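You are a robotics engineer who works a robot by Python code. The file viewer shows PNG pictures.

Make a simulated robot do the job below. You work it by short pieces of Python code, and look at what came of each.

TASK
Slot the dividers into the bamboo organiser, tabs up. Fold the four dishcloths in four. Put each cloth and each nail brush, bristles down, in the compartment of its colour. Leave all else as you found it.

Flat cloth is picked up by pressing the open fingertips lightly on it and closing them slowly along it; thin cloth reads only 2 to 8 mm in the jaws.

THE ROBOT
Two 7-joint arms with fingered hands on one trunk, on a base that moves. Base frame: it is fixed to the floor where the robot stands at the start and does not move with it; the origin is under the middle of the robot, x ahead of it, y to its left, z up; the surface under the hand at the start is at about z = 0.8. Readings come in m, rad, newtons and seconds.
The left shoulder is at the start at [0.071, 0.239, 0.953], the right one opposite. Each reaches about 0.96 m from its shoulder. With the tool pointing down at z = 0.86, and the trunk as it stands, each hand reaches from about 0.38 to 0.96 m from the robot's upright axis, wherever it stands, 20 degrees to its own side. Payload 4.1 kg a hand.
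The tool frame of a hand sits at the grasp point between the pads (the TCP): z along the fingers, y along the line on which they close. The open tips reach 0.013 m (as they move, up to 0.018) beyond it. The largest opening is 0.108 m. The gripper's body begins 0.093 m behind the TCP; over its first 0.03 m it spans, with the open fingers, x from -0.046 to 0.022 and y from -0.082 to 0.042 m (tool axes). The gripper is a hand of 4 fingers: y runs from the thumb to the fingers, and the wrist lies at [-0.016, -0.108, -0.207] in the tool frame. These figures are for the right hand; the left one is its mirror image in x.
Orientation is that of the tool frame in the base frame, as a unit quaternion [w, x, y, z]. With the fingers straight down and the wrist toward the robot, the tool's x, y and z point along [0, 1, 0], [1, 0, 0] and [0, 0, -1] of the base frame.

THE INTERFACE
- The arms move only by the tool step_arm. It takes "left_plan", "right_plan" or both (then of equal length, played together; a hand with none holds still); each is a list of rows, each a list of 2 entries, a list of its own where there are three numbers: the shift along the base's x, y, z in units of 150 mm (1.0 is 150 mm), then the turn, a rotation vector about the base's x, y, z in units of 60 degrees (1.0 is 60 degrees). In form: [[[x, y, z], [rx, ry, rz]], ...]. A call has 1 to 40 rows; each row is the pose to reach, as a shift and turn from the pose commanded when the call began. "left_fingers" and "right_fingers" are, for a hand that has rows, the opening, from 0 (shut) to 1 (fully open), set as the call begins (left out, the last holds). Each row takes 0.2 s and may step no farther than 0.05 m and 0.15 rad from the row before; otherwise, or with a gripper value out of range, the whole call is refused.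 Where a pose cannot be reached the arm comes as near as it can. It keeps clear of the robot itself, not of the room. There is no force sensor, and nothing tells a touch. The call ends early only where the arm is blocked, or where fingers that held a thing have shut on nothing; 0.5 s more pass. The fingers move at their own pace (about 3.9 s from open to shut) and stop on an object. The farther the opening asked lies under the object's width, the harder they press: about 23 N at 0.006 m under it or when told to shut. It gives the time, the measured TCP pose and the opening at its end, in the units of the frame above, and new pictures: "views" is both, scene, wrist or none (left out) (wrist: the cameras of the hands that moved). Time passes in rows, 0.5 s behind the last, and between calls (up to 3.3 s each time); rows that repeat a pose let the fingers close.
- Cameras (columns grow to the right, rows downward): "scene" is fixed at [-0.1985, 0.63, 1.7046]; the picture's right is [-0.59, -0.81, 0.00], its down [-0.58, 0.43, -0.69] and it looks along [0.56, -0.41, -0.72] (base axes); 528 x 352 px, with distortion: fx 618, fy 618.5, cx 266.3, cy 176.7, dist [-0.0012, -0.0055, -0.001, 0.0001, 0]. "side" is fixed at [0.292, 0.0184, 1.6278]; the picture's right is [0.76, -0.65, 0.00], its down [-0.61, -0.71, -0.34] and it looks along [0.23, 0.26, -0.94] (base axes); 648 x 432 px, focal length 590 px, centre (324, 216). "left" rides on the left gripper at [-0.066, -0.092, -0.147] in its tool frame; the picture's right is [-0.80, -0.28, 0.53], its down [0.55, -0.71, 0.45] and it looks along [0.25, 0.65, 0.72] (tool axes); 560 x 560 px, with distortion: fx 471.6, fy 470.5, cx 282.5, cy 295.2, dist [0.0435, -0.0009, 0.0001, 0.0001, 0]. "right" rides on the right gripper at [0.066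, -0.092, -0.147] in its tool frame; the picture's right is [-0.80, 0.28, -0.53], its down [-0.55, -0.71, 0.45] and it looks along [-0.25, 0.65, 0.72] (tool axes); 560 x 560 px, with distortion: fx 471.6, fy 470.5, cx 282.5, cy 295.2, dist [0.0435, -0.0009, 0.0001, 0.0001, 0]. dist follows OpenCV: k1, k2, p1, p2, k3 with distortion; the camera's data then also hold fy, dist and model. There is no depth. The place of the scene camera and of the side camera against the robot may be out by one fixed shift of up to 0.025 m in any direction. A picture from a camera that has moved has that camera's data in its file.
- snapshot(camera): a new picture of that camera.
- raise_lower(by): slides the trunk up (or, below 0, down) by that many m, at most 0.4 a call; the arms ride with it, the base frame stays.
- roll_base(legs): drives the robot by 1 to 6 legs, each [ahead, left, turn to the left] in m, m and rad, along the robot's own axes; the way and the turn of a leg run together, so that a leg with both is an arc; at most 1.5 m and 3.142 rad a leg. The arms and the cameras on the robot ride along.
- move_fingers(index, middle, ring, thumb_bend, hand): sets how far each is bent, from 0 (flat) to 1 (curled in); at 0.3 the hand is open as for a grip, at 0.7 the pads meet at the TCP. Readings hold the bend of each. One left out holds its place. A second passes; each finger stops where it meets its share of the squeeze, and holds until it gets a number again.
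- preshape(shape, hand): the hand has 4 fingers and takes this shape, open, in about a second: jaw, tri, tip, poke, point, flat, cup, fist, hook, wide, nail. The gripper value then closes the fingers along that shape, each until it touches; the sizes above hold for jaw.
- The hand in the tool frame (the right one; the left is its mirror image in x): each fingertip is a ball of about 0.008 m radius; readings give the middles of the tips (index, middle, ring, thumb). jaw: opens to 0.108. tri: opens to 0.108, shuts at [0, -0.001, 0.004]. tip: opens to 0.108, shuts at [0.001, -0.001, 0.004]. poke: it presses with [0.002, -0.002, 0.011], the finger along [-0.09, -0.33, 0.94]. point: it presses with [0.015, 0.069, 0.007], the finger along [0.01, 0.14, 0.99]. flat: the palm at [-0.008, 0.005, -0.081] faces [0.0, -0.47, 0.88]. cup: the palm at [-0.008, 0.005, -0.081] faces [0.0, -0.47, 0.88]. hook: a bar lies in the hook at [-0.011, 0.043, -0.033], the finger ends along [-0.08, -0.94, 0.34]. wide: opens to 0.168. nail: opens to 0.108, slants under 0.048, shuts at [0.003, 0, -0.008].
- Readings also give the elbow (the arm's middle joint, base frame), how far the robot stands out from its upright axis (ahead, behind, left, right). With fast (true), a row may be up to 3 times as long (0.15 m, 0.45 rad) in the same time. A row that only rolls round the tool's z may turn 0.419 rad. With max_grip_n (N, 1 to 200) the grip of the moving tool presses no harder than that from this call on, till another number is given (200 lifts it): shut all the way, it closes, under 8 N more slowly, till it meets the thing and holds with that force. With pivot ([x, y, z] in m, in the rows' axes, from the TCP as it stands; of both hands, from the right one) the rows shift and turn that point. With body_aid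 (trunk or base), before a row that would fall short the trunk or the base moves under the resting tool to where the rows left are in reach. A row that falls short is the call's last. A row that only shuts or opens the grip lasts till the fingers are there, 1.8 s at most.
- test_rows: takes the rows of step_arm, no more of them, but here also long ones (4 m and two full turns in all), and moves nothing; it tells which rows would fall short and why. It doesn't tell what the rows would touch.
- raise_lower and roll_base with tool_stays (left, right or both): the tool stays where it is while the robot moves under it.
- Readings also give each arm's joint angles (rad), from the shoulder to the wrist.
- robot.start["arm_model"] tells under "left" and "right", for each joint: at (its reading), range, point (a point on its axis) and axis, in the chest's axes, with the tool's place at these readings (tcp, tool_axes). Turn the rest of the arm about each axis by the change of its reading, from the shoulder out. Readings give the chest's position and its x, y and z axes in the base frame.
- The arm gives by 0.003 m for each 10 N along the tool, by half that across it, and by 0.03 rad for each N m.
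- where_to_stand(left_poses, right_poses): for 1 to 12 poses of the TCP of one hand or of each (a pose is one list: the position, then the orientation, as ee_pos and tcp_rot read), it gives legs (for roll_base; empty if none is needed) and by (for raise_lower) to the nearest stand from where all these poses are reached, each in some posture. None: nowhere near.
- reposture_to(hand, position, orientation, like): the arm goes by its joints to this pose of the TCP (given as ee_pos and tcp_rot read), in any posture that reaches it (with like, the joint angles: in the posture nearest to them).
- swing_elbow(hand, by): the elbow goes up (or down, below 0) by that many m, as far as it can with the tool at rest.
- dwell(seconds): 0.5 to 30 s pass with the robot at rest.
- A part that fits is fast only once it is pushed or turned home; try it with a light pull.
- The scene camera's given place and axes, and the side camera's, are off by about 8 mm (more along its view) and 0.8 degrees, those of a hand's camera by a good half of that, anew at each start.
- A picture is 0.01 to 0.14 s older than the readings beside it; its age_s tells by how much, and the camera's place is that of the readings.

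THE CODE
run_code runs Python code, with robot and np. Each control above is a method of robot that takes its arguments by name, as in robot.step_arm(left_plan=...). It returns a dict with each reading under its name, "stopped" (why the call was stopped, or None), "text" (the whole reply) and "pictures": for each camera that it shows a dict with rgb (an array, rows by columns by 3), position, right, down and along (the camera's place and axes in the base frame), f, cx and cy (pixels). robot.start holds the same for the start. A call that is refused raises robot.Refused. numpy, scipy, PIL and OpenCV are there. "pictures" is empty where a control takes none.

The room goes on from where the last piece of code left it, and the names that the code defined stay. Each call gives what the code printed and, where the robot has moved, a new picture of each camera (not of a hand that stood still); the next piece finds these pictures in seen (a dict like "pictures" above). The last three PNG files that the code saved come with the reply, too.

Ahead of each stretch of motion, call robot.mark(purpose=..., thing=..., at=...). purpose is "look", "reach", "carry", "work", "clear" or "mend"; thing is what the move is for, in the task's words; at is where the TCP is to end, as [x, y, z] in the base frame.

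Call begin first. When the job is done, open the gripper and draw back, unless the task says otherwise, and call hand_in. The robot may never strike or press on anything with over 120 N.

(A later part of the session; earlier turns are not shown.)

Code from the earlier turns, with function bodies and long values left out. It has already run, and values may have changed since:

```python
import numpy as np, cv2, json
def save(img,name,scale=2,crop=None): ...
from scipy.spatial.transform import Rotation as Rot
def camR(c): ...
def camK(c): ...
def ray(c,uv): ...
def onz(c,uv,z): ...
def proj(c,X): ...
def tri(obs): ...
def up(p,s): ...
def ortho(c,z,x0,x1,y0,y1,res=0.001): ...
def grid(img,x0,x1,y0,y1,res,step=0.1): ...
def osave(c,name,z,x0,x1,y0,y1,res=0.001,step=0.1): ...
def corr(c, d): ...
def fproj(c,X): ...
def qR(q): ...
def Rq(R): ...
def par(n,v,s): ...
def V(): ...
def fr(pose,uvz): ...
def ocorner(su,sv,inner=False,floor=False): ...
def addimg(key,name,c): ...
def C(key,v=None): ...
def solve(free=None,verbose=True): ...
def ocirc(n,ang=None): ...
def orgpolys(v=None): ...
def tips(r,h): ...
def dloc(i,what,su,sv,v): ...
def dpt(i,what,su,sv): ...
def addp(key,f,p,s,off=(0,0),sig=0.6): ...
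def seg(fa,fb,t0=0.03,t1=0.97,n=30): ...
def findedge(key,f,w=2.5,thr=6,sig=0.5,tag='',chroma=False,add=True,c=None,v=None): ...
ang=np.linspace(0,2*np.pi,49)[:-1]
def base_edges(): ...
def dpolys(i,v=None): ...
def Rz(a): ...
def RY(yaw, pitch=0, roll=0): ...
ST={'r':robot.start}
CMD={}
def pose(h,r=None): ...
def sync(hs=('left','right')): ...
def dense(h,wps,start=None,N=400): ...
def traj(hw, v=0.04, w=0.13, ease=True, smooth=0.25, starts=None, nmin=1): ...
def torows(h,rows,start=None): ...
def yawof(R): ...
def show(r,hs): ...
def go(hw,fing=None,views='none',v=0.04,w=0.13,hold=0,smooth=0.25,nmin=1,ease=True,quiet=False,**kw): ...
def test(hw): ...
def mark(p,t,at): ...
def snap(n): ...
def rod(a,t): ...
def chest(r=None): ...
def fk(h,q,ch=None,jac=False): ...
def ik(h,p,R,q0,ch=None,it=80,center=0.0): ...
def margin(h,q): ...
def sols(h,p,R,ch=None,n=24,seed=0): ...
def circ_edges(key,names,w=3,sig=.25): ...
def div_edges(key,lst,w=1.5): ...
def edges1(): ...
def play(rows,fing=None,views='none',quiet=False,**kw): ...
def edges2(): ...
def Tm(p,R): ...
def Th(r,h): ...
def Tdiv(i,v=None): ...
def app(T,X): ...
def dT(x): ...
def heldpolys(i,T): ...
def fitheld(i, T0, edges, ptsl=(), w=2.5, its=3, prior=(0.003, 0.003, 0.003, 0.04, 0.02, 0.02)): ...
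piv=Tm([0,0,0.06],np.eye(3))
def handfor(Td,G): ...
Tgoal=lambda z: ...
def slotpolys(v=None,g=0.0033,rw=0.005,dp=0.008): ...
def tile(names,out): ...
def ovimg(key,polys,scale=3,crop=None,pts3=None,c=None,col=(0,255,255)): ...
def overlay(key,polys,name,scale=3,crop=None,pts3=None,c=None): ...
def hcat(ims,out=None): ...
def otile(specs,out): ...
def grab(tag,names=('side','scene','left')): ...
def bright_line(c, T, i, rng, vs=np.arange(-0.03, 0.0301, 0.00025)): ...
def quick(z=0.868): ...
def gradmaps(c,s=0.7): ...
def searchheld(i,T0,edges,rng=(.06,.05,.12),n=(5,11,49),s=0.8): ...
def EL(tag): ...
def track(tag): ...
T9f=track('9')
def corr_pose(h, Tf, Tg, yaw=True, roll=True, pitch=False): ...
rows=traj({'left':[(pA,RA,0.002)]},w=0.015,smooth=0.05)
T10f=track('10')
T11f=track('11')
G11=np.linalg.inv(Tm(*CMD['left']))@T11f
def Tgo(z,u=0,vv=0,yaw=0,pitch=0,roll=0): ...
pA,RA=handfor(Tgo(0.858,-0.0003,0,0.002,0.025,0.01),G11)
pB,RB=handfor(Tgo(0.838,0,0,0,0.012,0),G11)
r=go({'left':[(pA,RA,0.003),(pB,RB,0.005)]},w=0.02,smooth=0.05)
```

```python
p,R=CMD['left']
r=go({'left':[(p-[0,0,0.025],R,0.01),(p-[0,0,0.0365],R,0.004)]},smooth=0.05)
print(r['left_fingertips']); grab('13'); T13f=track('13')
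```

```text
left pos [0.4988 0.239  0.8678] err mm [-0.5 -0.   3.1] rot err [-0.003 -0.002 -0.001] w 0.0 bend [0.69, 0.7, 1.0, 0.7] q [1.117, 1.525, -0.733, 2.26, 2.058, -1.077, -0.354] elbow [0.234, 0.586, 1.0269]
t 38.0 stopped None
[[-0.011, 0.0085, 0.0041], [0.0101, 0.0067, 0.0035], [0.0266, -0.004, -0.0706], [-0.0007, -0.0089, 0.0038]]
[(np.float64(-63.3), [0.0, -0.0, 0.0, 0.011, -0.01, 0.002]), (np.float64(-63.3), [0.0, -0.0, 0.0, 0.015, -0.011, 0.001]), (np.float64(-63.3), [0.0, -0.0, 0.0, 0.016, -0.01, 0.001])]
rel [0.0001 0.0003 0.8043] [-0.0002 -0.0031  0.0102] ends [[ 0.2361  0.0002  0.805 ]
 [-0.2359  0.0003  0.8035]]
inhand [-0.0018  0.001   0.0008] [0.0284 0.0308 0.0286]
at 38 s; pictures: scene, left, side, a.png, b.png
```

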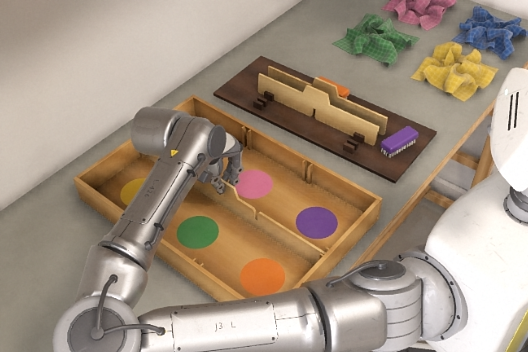

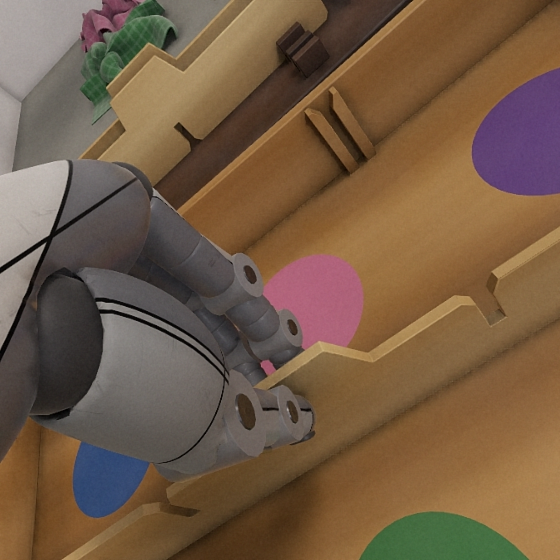

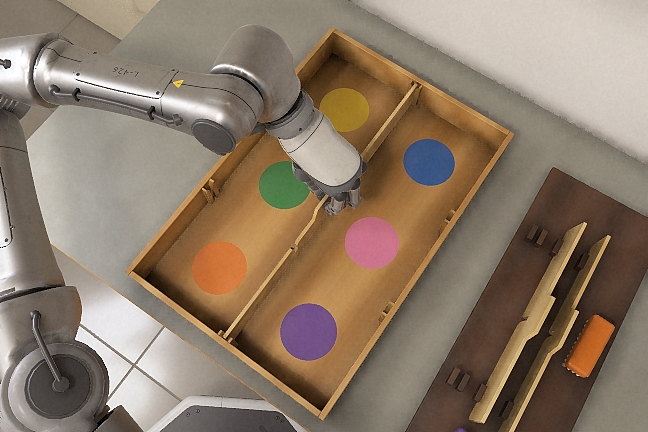

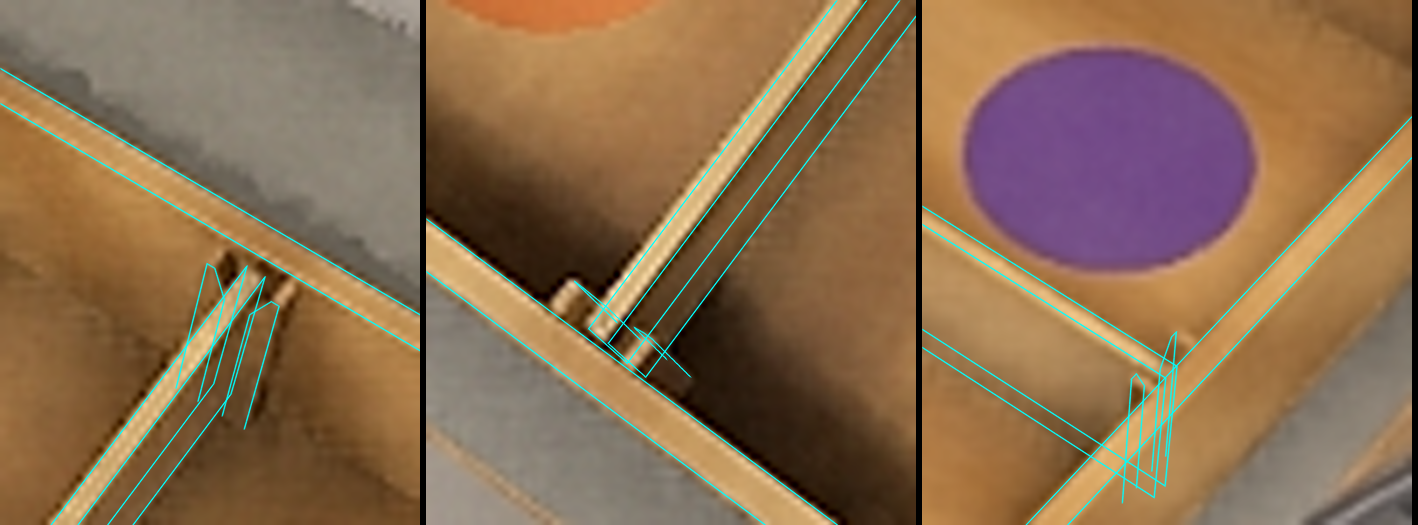

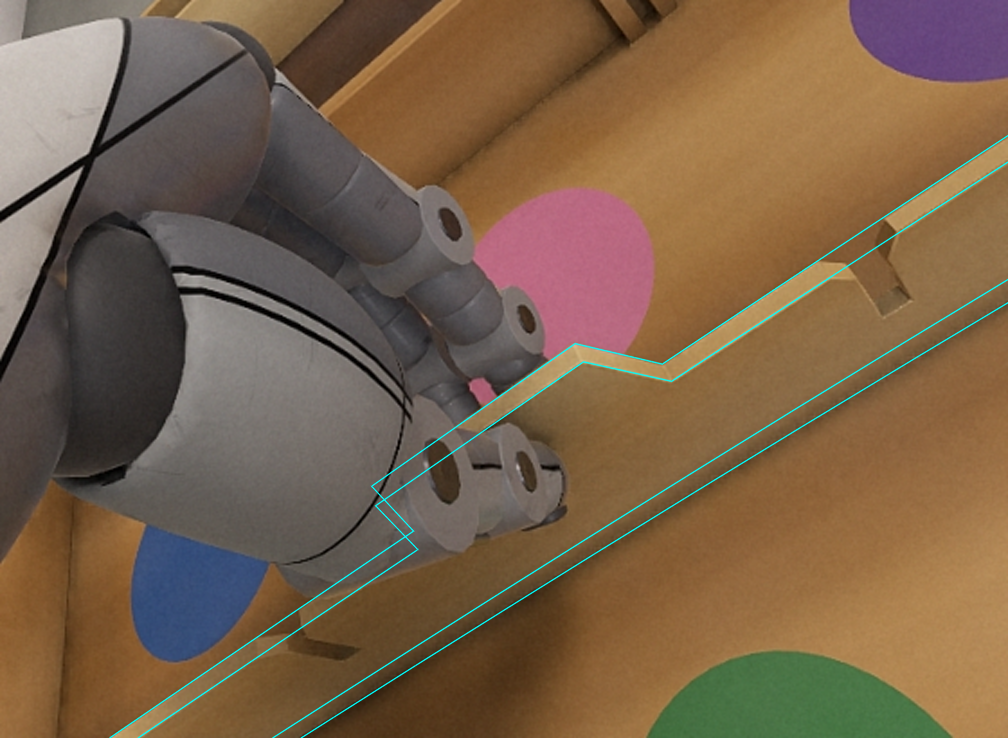

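```python
v=V(); d1=v['d1'].copy(); RR=RY(d1[2]-np.pi/2)
p,R=CMD['left']
mark('clear','long divider',[0.57,0.50,1.0])
r=play({'left':[(p+[0,0,0.002],R)]*4},fing={'left':0.25})
r=go({'left':[(p+[0,0,0.06],R)]},v=0.03)
mark('reach','first short divider',[d1[0],d1[1],0.8725])
r=robot.preshape(shape='tri',hand='right'); ST['r']=r
r=go({'left':[([0.55,0.42,0.99],RY(-1.3)),([0.57,0.49,1.0],RY(-1.3))],'right':[([0.597,-0.12,0.99],RY(-1.2)),([d1[0],d1[1],0.93],RR)]},fing={'right':0.2},views='both',hold=1)
R14=r; grab('14',('side','scene','left','right'))
overlay('right14',dpolys(1)+dpolys(2),'a.png',2.5,pts3=tips(r,'right'))
overlay('left14',orgpolys()+slotpolys(rw=.006,dp=.007)+heldpolys(0,Tgoal(.8038)),'b.png',2.5)
```

```text
left pos [0.4992 0.2394 0.8676] err mm [-0.1  0.4  0.9] rot err [-0.003 -0.002 -0.001] w 0.0234 bend [0.6, 0.6, 0.97, 0.61] q [1.117, 1.525, -0.731, 2.258, 2.059, -1.079, -0.354] elbow [0.234, 0.586, 1.0269]
t 39.3 stopped None
left pos [0.4988 0.2389 0.9261] err mm [-0.5 -0.1  1.4] rot err [-0.003 -0.002 -0.001] w 0.0261 bend [0.6, 0.6, 0.95, 0.61] q [1.244, 1.525, -0.703, 2.19, 2.162, -1.182, -0.333] elbow [0.239, 0.58, 1.047]
t 40.3 stopped None
left pos [0.57   0.4909 1.0005] err mm [0.  0.9 0.5] rot err [-0.003 -0.005 -0.002] w 0.0261 bend [0.6, 0.6, 0.95, 0.61] q [1.304, 1.51, -0.658, 1.347, 2.229, -1.772, -0.866] elbow [0.245, 0.575, 1.057]
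right pos [ 0.5966 -0.0634  0.9303] err mm [-0.4  0.2  0.3] rot err [-0.002  0.002  0.001] w 0.0203 bend [0.62, 0.62, 0.95, 0.62] q [2.213, 0.611, -1.887, 1.382, -1.29, 1.77, -0.887] elbow [0.392, -0.25, 1.219]
t 44.3 stopped None
at 44 s; pictures: scene, right, left, side, a.png, b.png
```

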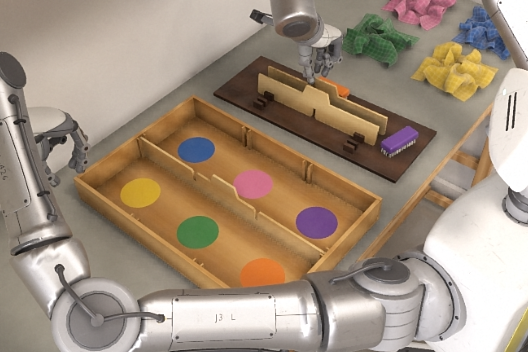

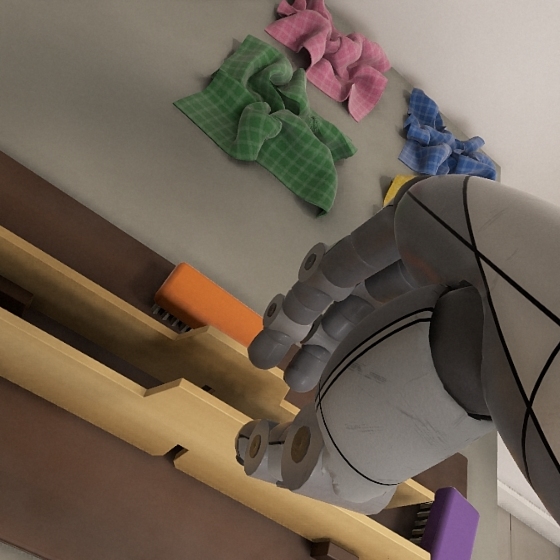

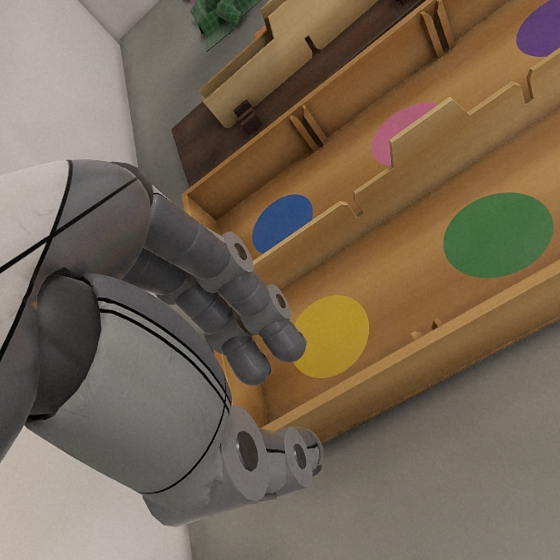

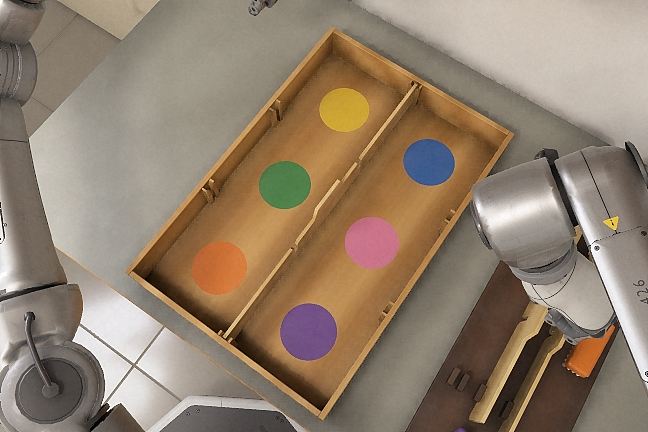

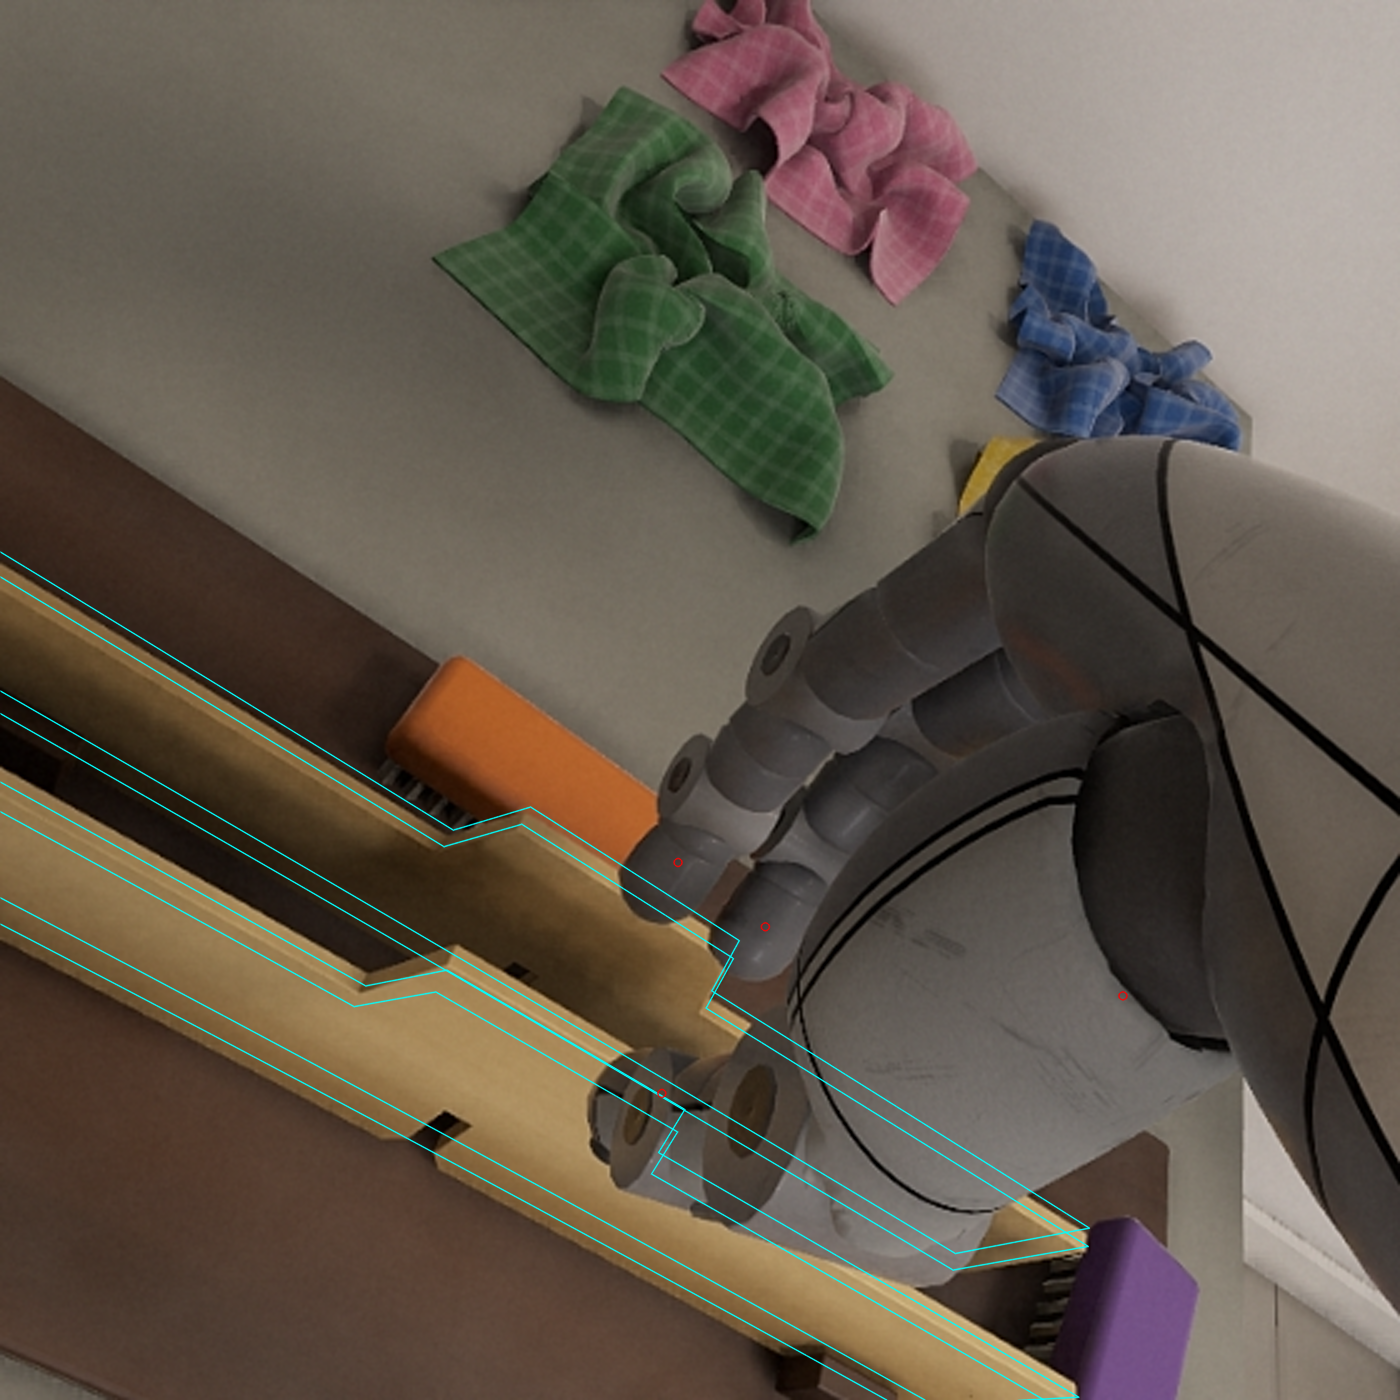

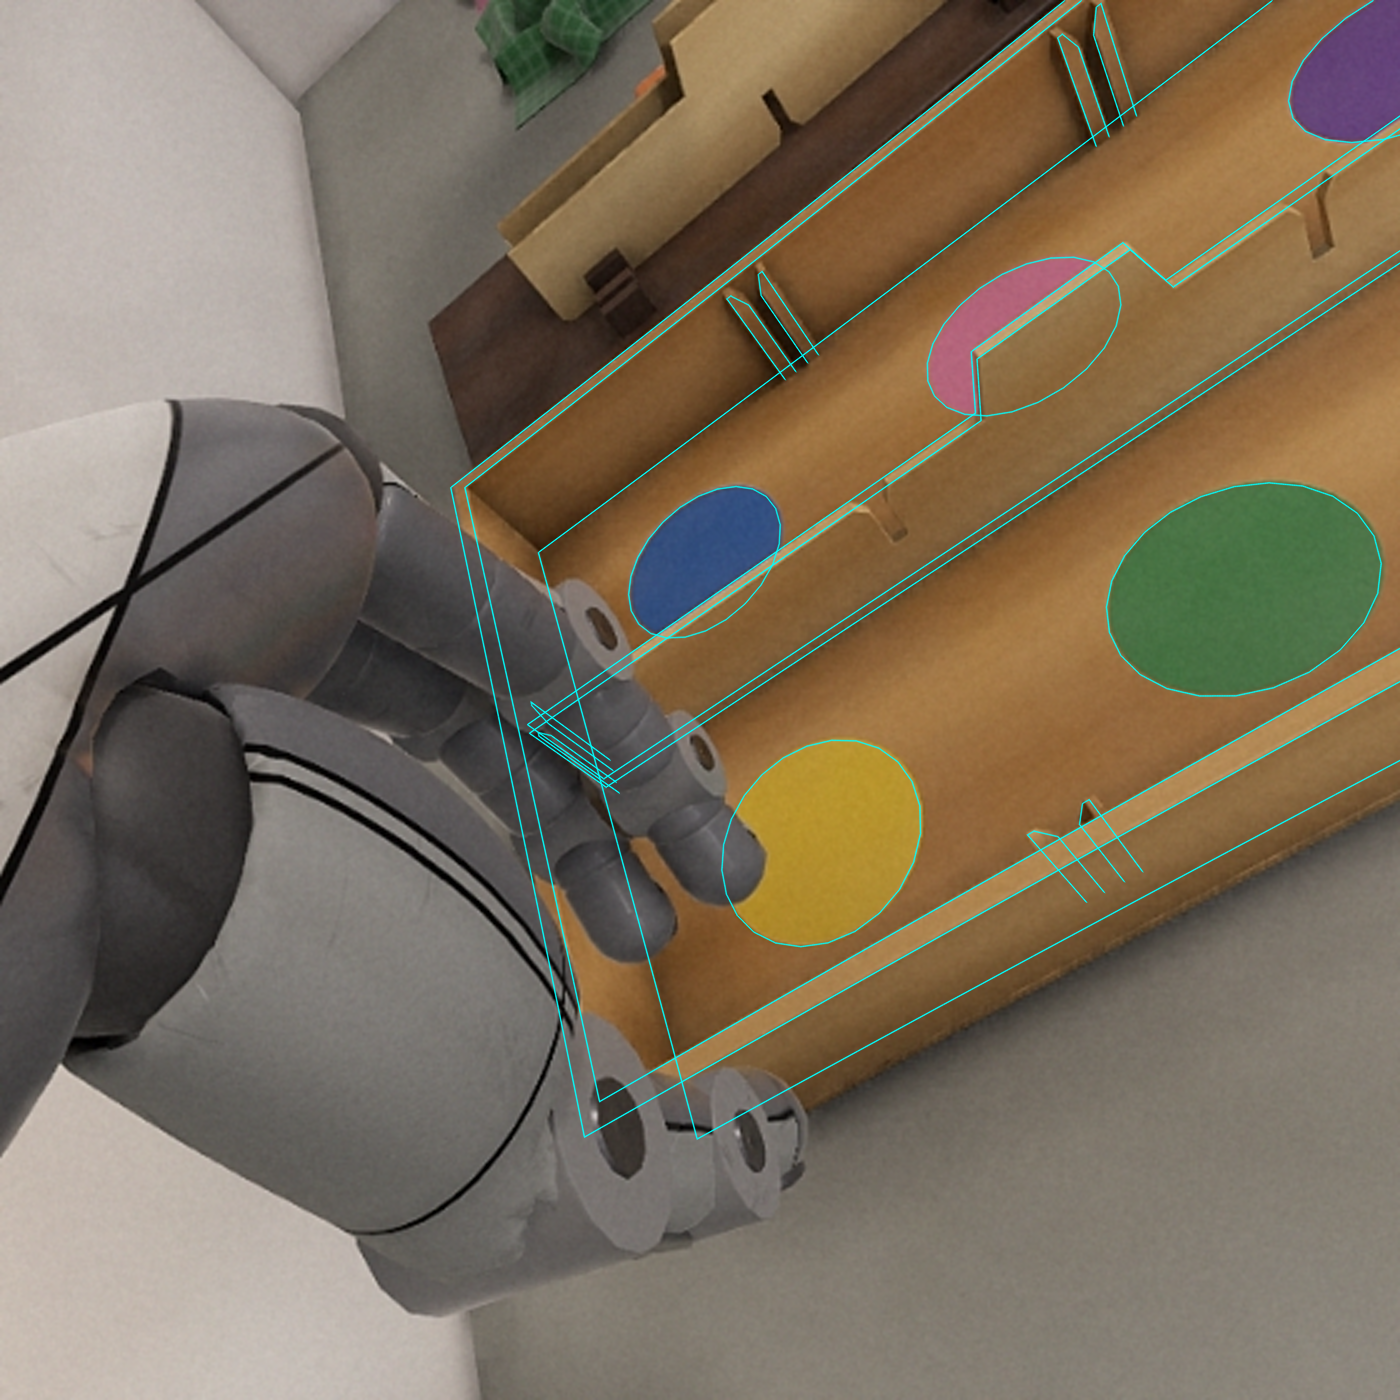

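```python
def searchheld2(i,T0,edges,pivz=0.0,rng=(.2,0,0.02),n=(41,1,5),s=0.8,lam=0.15,sc=np.array([.001,.001,.0005,.02,.002,.005])):
    global piv
    old=piv; piv=Tm([0,0,pivz],np.eye(3))
    try: T=searchheld(i,T0,edges,rng,n,s)
    finally: piv=old
    return T
def ES(side,scene,left=None,full=True):
    E=[(side,('tb',s),('end',s),sv,.05,.95) for s in(1,-1) for sv in(1,-1)]+[(side,('tt',1),('tt',-1),sv,.05,.95) for sv in(1,-1)]
    E+=[(scene,('tb',s),('end',s),-1,.05,.95) for s in(1,-1)]+[(scene,('tt',1),('tt',-1),-1,.05,.95),(scene,('bot',-1),('end',-1),-1,.4,.9),(scene,('bot',1),('end',1),1,.4,.9)]
    return E
T1=searchheld2(1,Tdiv(1),ES('side13','scene13')+[('scene13',('bot',1),('bot',-1),1,.25,.75),('left14',('bot',1),('bot',-1),1,.22,.47),('left14',('tb',1),('end',1),-1,.05,.95)])
T2=searchheld2(2,Tdiv(2),ES('side13','scene13'))
for i,Tx in((1,T1),(2,T2)):
    rel=np.linalg.inv(Tdiv(i))@Tx; print(rel[:3,3],Rot.from_matrix(rel[:3,:3]).as_euler('ZYX'), 'tab',app(Tx,[0,0,.061]))
PP=heldpolys(1,T1)+heldpolys(2,T2)
otile([('side13',PP,4,(450,200,648,432)),('left14',PP,4,(180,0,380,150))],'a.png'); overlay('right14',PP,'b.png',2.5,(0,200,560,560))
```

```text
[(np.float64(-73.9), [0.0, 0.001, 0.0, 0.099, 0.004, -0.003]), (np.float64(-73.9), [0.0, 0.001, 0.0, 0.105, 0.005, -0.003]), (np.float64(-73.9), [0.001, 0.0, -0.0, 0.097, 0.002, -0.004])]
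[(np.float64(-57.8), [0.0, -0.0, 0.001, -0.003, 0.019, -0.007]), (np.float64(-57.7), [0.001, 0.0, 0.001, 0.008, 0.013, -0.007]), (np.float64(-57.4), [0.001, -0.001, 0.001, -0.022, 0.007, -0.006])]
[0.0002 0.0006 0.0001] [-0.003   0.0041  0.0992] tab [[ 0.5989 -0.0688  0.8692]]
[ 0.0003 -0.0004  0.0006] [-0.0072  0.0192 -0.0027] tab [[ 0.6098 -0.1018  0.8701]]
at 44 s; pictures: a.png, b.png
```

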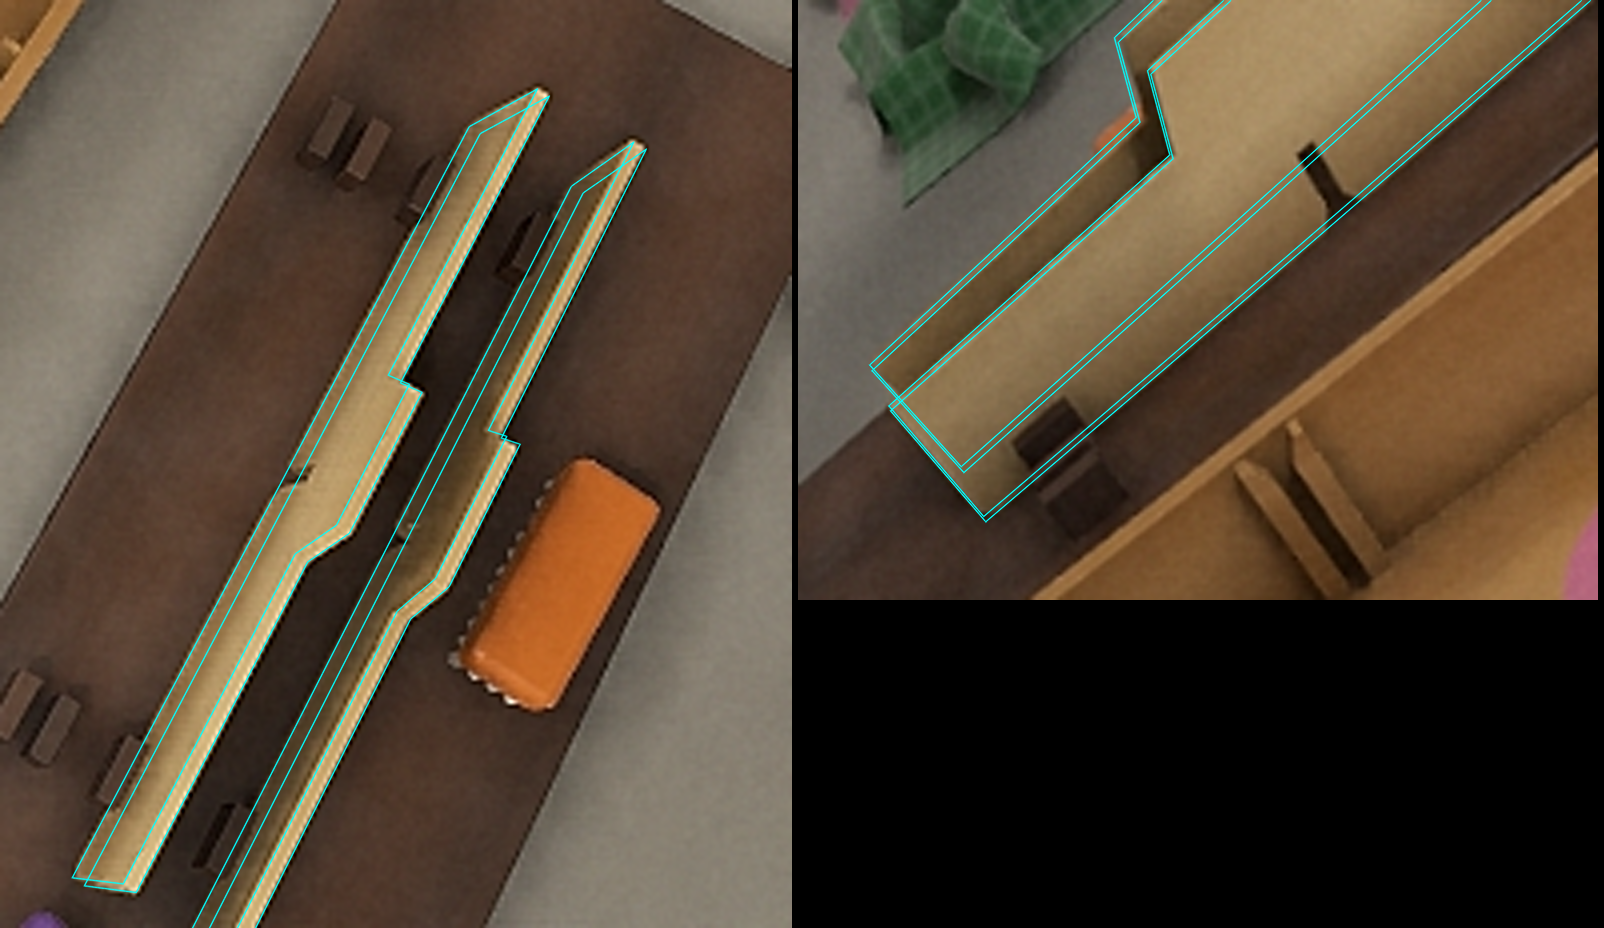

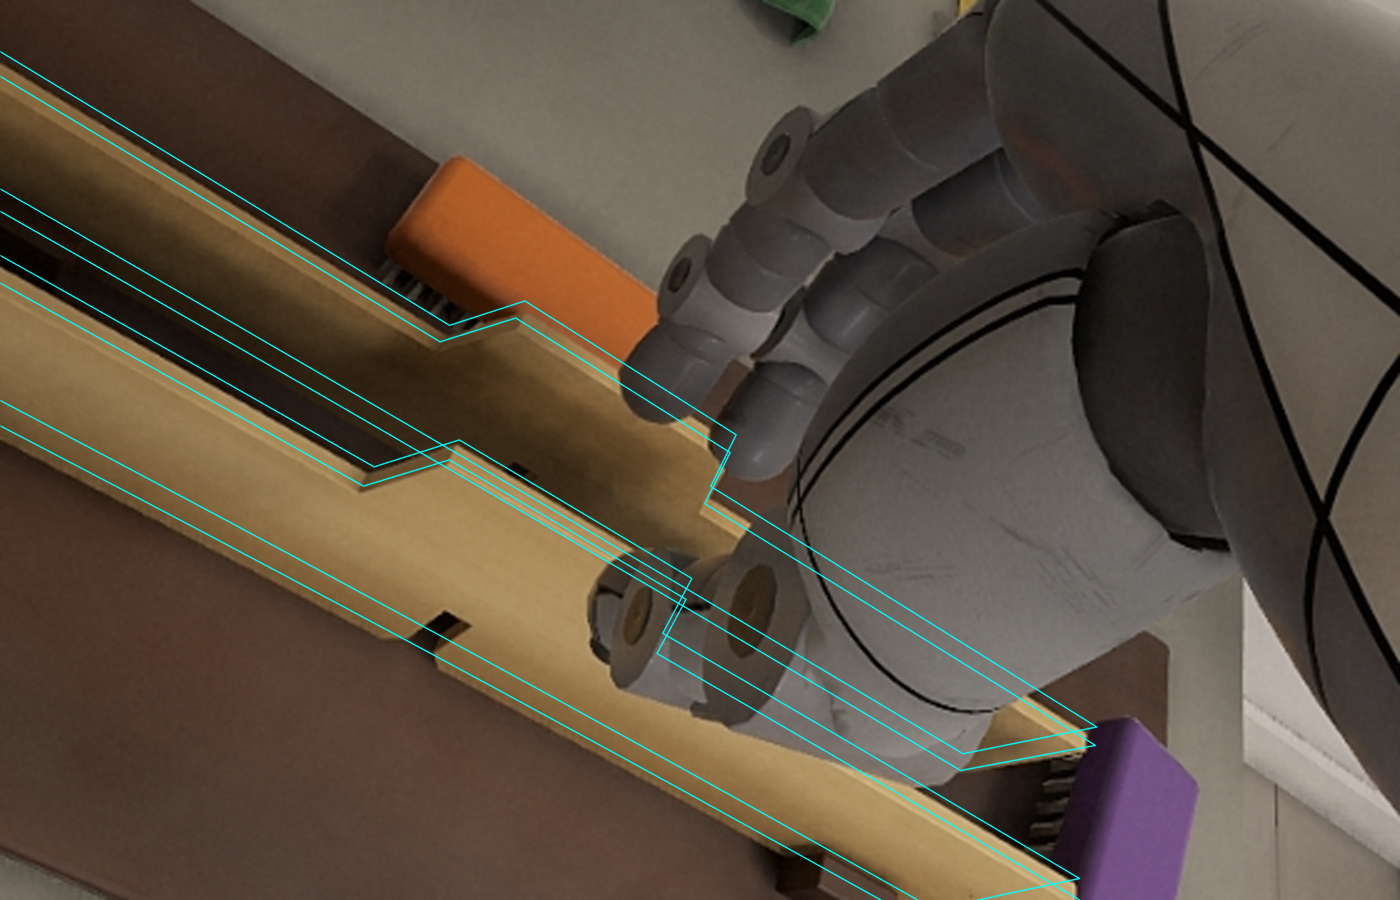

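```python
def fixedpt(T,i,w,su,sv):
    X=app(T,dloc(i,w,su,sv,V()))[0]; return lambda v:X
addp('right14',dpt(2,'tt',1,-1),(523,314),2.5,(0,200),.8); addp('right14',dpt(2,'tb',1,-1),(445,336),2.5,(0,200),1.); addp('right14',dpt(2,'end',-1,-1),(1087,734),2.5,(0,200),.8)
addp('right14',fixedpt(T1,1,'tt',1,-1),(455,445),2.5,(0,200),1.2); addp('right14',fixedpt(T1,1,'end',-1,-1),(1075,884),2.5,(0,200),1.2)
solve(verbose=False)
def edges3():
    div_edges('right14',[(2,('tb',1),('end',1),-1,.05,.7)],w=3)
    findedge('left14',ocirc('green',ang),w=3,tag='green',sig=.4)
edges3(); solve()
overlay('right14',heldpolys(1,T1)+dpolys(2),'b.png',2.5,(0,200,560,560),pts3=tips(R14,'right'))
```

```text
scene [-0.0036 -0.005  -0.0085  0.     -0.0131  0.0114] +- [0.0019 0.0019 0.0012 0.0015 0.0015 0.0008]
side [ 0.0057 -0.0014 -0.0108 -0.007   0.002   0.003 ] +- [0.0015 0.0015 0.0008 0.0017 0.0017 0.0007]
left [ 0.0009 -0.0006  0.005  -0.0021  0.005  -0.0031] +- [0.0005 0.0004 0.0006 0.0008 0.0008 0.0006]
right [ 0.003  -0.0042 -0.0038 -0.0064 -0.005  -0.001 ] +- [0.0007 0.0006 0.0007 0.0017 0.0017 0.001 ]
org [0.4987 0.2395 0.2412] +- [0.0002 0.0001 0.0005]
od [0.2455 0.1652 0.0077 0.8589 0.8048 0.16   0.08   0.0399] +- [0.0002 0.0001 0.0003 0.0009 0.0008 0.0001 0.     0.    ]
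dd [0.2359 0.1563 0.0499 0.0047 0.0271 0.0353 0.0233] +- [0.0005 0.0002 0.0003 0.0001 0.0001 0.0002 0.0002]
zr [0.8093] +- [0.0009]
d0 [ 0.5862 -0.0245  0.2879] +- [0.0002 0.0002 0.001 ]
d1 [ 0.5974 -0.0629  0.2883] +- [0.0002 0.0002 0.0011]
d2 [ 0.6087 -0.1012  0.2876] +- [0.0002 0.0003 0.0011]
pts [('scene0', 3, [0.1, -1.0]), ('scene0', 5, [-1.1, 1.1]), ('side0', 6, [-2.3, -1.2]), ('left0', 8, [-1.6, 0.1]), ('left0', 9, [-3.8, -1.0]), ('right0', 25, [-1.1, 0.3]), ('right0', 35, [-1.0, -0.6]), ('left3', 60, [-1.8, -0.1]), ('left3', 61, [-1.7, -1.4]), ('left3', 63, [-0.6, -1.2]), ('left3', 64, [-1.1, -0.6]), ('left3', 66, [-1.2, -0.7]), ('side1', 80, [-1.2, -0.3]), ('right14', 82, [1.3, -0.0])]
edges []
at 44 s; pictures: b.png
```

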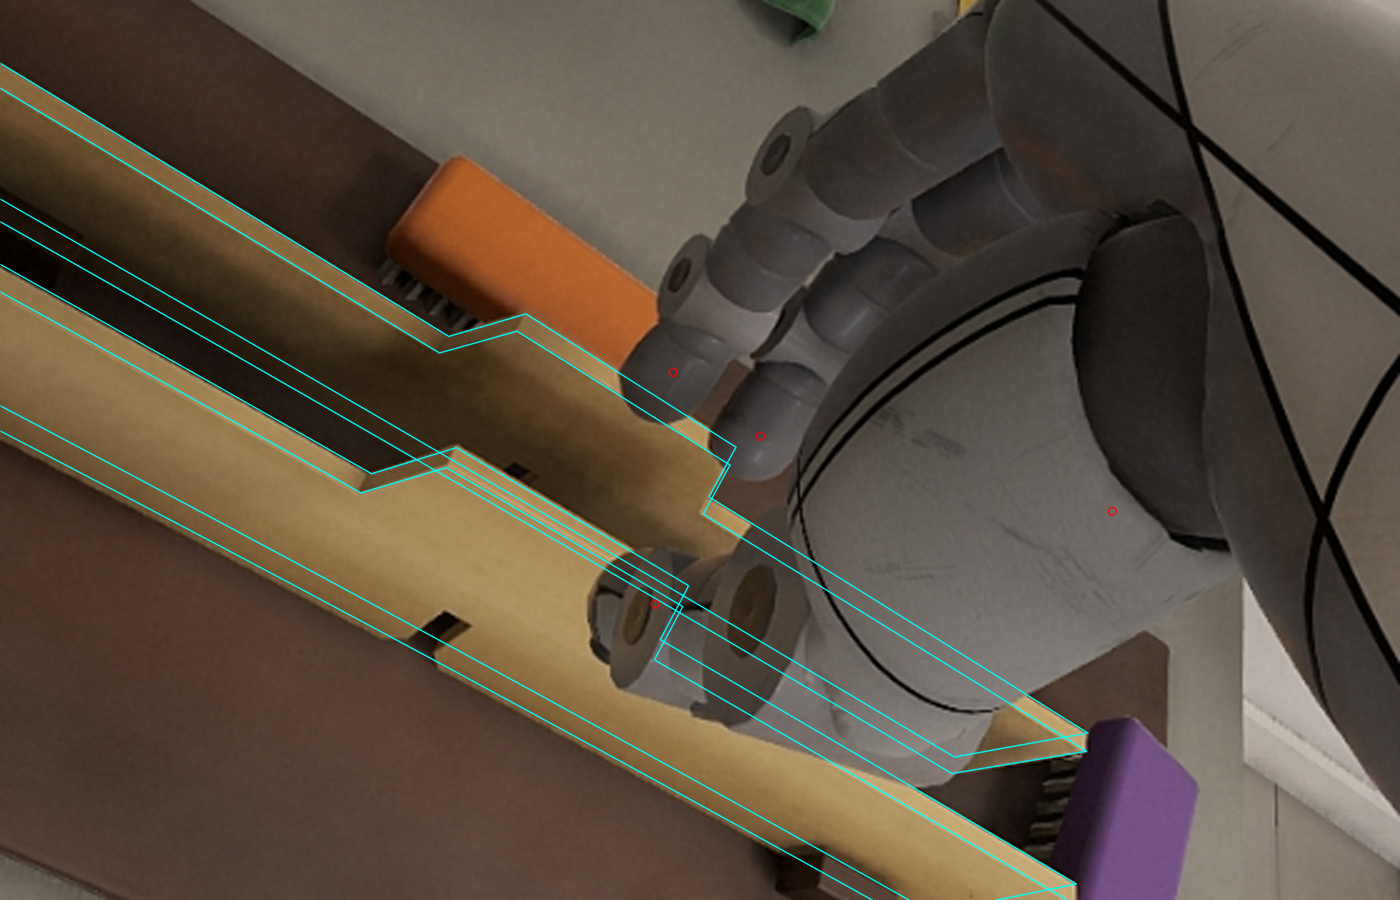

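```python
v=V(); d1=v['d1'].copy(); og=v['org'].copy(); RR=RY(d1[2]-np.pi/2)
pg=fr(d1,[0,-0.002,0.8755])[0]
mark('reach','first short divider',pg)
r=go({'right':[(pg+[0,0,.02],RR),(pg,RR,0.012)]},v=0.025,smooth=0.1)
r=play({'right':[CMD['right']]*3},fing={'right':0.0},max_grip_n=9); print(r['right_fingertips'])
R15=r
def Tslot(k,z): return Tm(fr(og,[k*0.08,0,z])[0],Rz(og[2]+np.pi/2))
mark('carry','first short divider',Tslot(1,0.87)[:3,3])
r=go({'right':[(pg+[0,0,.025],RR,0.012),(pg+[0,0,.10],RR,0.03)]},smooth=0.1); print(r['right_fingertips'])
R16=r; grab('16',('side','scene','right','left'))
G1=np.linalg.inv(Th(R15,'right'))@Tm(fr(d1,[0,-0.002,v['zr'][0]])[0],Rz(d1[2]))
T16=Th(r,'right')@G1
otile([('side16',heldpolys(1,T16),3,(450,150,648,432)),('scene16',heldpolys(1,T16),5,(230,20,420,180))],'a.png'); overlay('right16',heldpolys(1,T16),'b.png',2,(0,150,560,560))
```

```text
right pos [ 0.5974 -0.0646  0.8757] err mm [-0.5  0.2  0.2] rot err [-0.004  0.001 -0.001] w 0.0203 bend [0.62, 0.62, 0.95, 0.62] q [2.154, 0.586, -1.92, 1.435, -1.314, 1.691, -0.808] elbow [0.408, -0.247, 1.198]
t 45.8 stopped None
right pos [ 0.5975 -0.0649  0.8755] err mm [-0.4 -0.1  0. ] rot err [-0.002  0.002 -0.001] w 0.002 bend [0.7, 0.7, 1.0, 0.69] q [2.154, 0.586, -1.92, 1.435, -1.316, 1.689, -0.808] elbow [0.408, -0.247, 1.198]
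t 47.9 stopped None
[[0.0102, 0.0067, 0.004], [-0.0096, 0.0072, 0.003], [-0.026, -0.0067, -0.0705], [0.001, -0.0093, 0.0027]]
right pos [ 0.5977 -0.0649  0.9753] err mm [-0.2 -0.1 -0.2] rot err [-0.003  0.004 -0.001] w 0.0023 bend [0.7, 0.7, 1.0, 0.68] q [2.309, 0.611, -1.955, 1.319, -1.218, 1.782, -0.984] elbow [0.37, -0.242, 1.245]
t 49.8 stopped None
[[0.0102, 0.0067, 0.004], [-0.0088, 0.0065, 0.0039], [-0.0274, -0.0035, -0.0706], [0.001, -0.0093, 0.0027]]
at 50 s; pictures: scene, right, side, a.png, b.png
```

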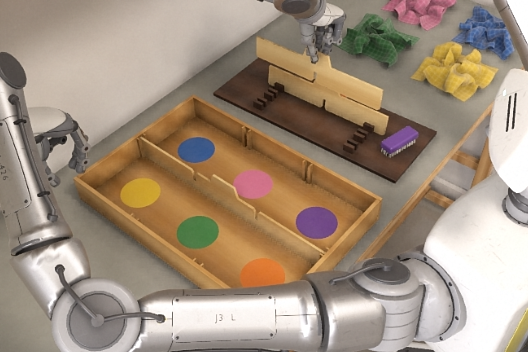

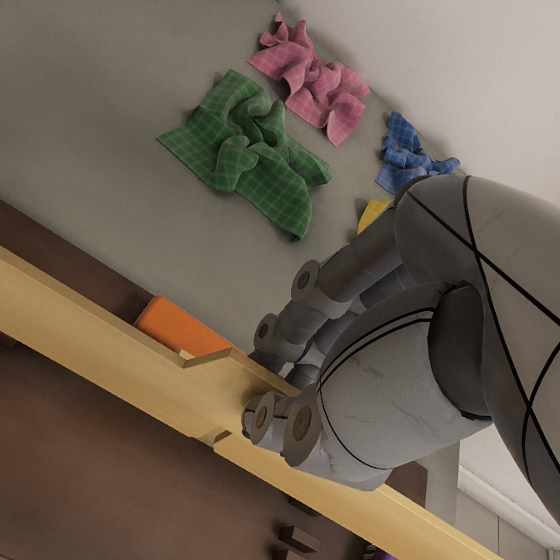

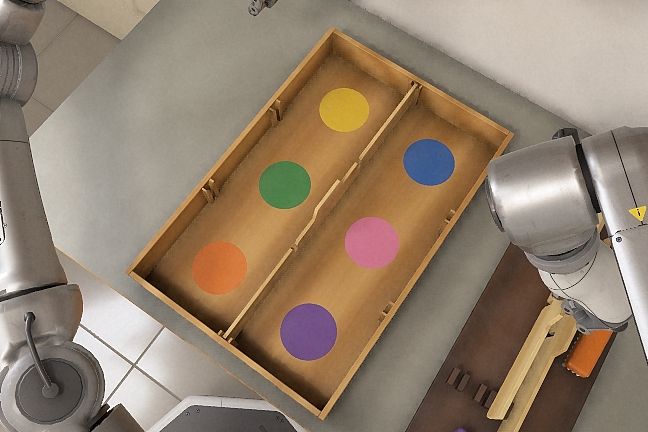

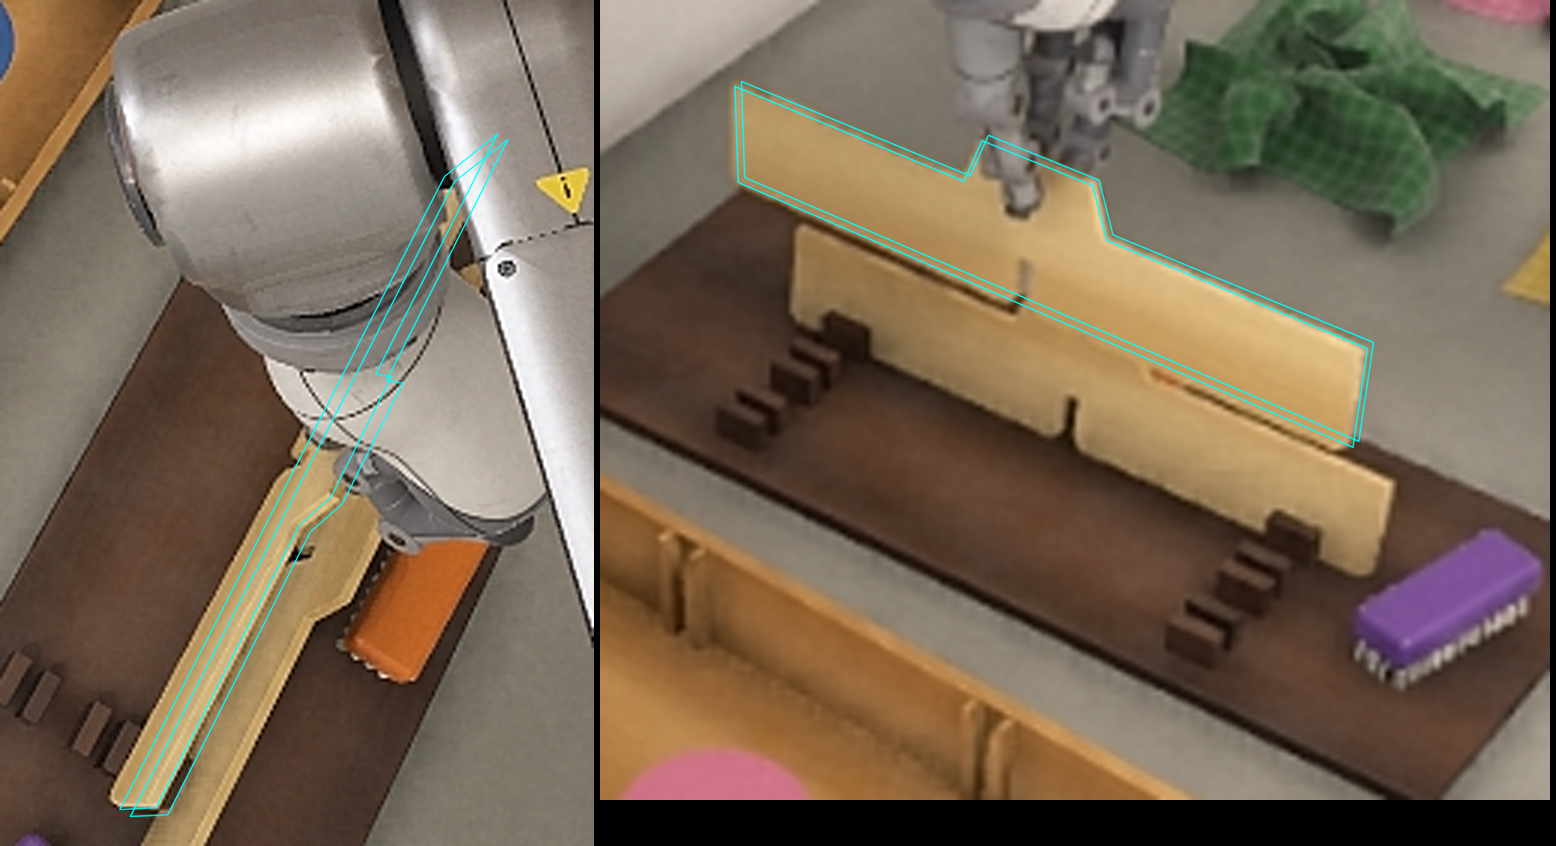

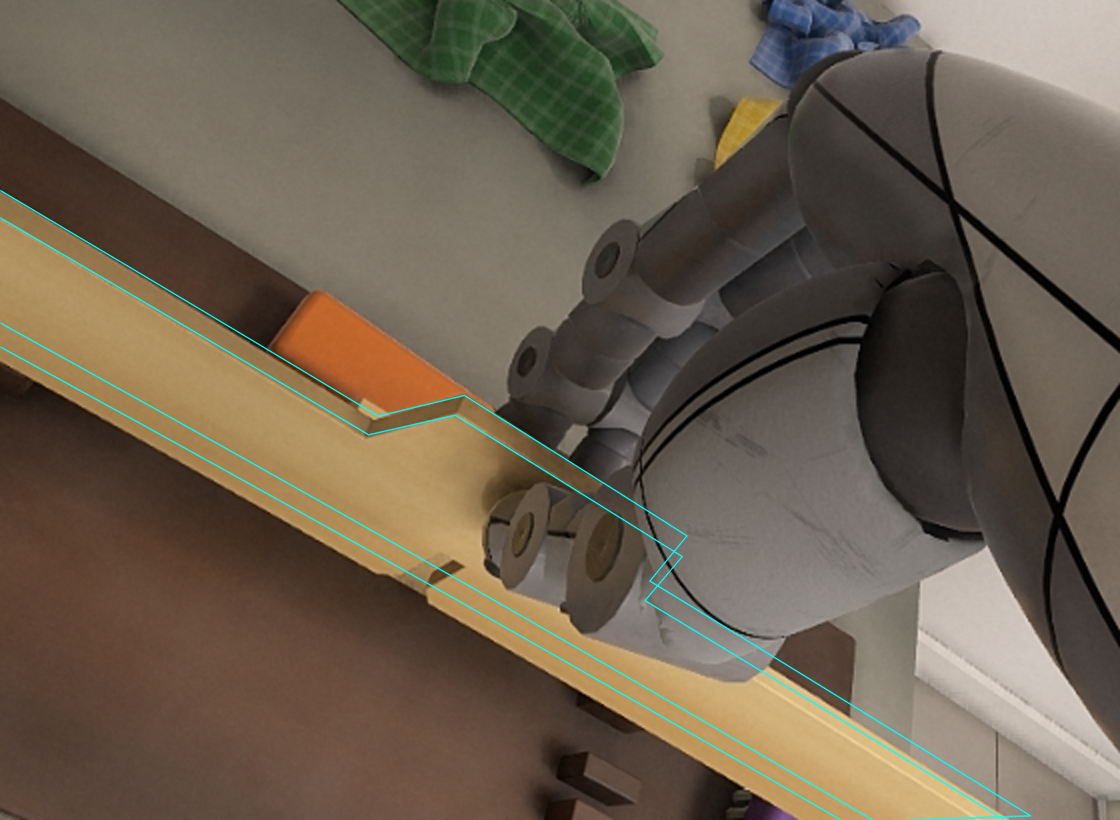

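```python
def ER(k): return [(k,('tb',1),('end',1),-1,.15,.6),(k,('tt',1),('tb',1),-1,.1,.9),(k,('tt',1),('tt',-1),-1,.02,.25),(k,('bot',1),('bot',-1),1,.2,.46),(k,('bot',1),('bot',-1),1,.54,.85),(k,('tb',-1),('end',-1),-1,.35,.85)]
def ESC(k): return [(k,('tb',s),('end',s),-1,.05,.95) for s in(1,-1)]+[(k,('bot',-1),('end',-1),-1,.3,.9),(k,('bot',1),('end',1),1,.3,.9),(k,('bot',1),('bot',-1),1,.05,.45),(k,('bot',1),('bot',-1),1,.75,.95)]
T16f=searchheld(1,T16,ER('right16')+ESC('scene16')+[('side16',('bot',1),('bot',-1),1,.55,.95)],rng=(.12,.04,.05),n=(9,7,17))
G16=np.linalg.inv(Tm(*CMD['right']))@T16f
print(Rot.from_matrix((np.linalg.inv(T16)@T16f)[:3,:3]).as_euler('ZYX'))
overlay('right16',heldpolys(1,T16f),'b.png',1.5,(0,150,560,560))
pA,RA=handfor(Tslot(1,0.90),G16); pB,RB=handfor(Tslot(1,0.866),G16)
rt=robot.test_rows(right_plan=torows('right',[(pA,RA),(pB,RB)])); print(rt['text'][:200])
if 'every row' in rt['text']:
    r=go({'right':[(pA,RA),(pB,RB,0.012)]},v=0.035,w=0.12,smooth=0.1,hold=1); print(r['right_fingertips'])
    R17=r; grab('17',('side','scene','right','left'))
```

```text
[(np.float64(-68.1), [0.001, 0.001, 0.0, 0.055, 0.003, -0.012]), (np.float64(-68.0), [-0.0, 0.0, -0.001, 0.077, -0.025, -0.003]), (np.float64(-68.0), [0.001, 0.001, 0.0, 0.06, 0.009, -0.016])]
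[-0.0123  0.0031  0.0548]
every row is in reach
right fingertips at the last pose, as now bent (base frame): [[0.582, 0.269, 0.929], [0.587, 0.251, 0.929], [0.577, 0.229, 1.003], [0.569, 0.257, 0.929]]
right pos [0.5775 0.2578 0.9318] err mm [-0.3  0.  -0.3] rot err [-0.004 -0.004 -0.001] w 0.002 bend [0.7, 0.7, 1.0, 0.68] q [2.215, 0.244, -1.6, 1.168, -1.515, 1.141, -1.939] elbow [0.392, -0.112, 1.188]
t 54.1 stopped None
[[0.0102, 0.0067, 0.004], [-0.0088, 0.0065, 0.0039], [-0.0274, -0.0035, -0.0706], [0.0007, -0.0093, 0.0034]]
at 54 s; pictures: scene, right, side, b.png
```

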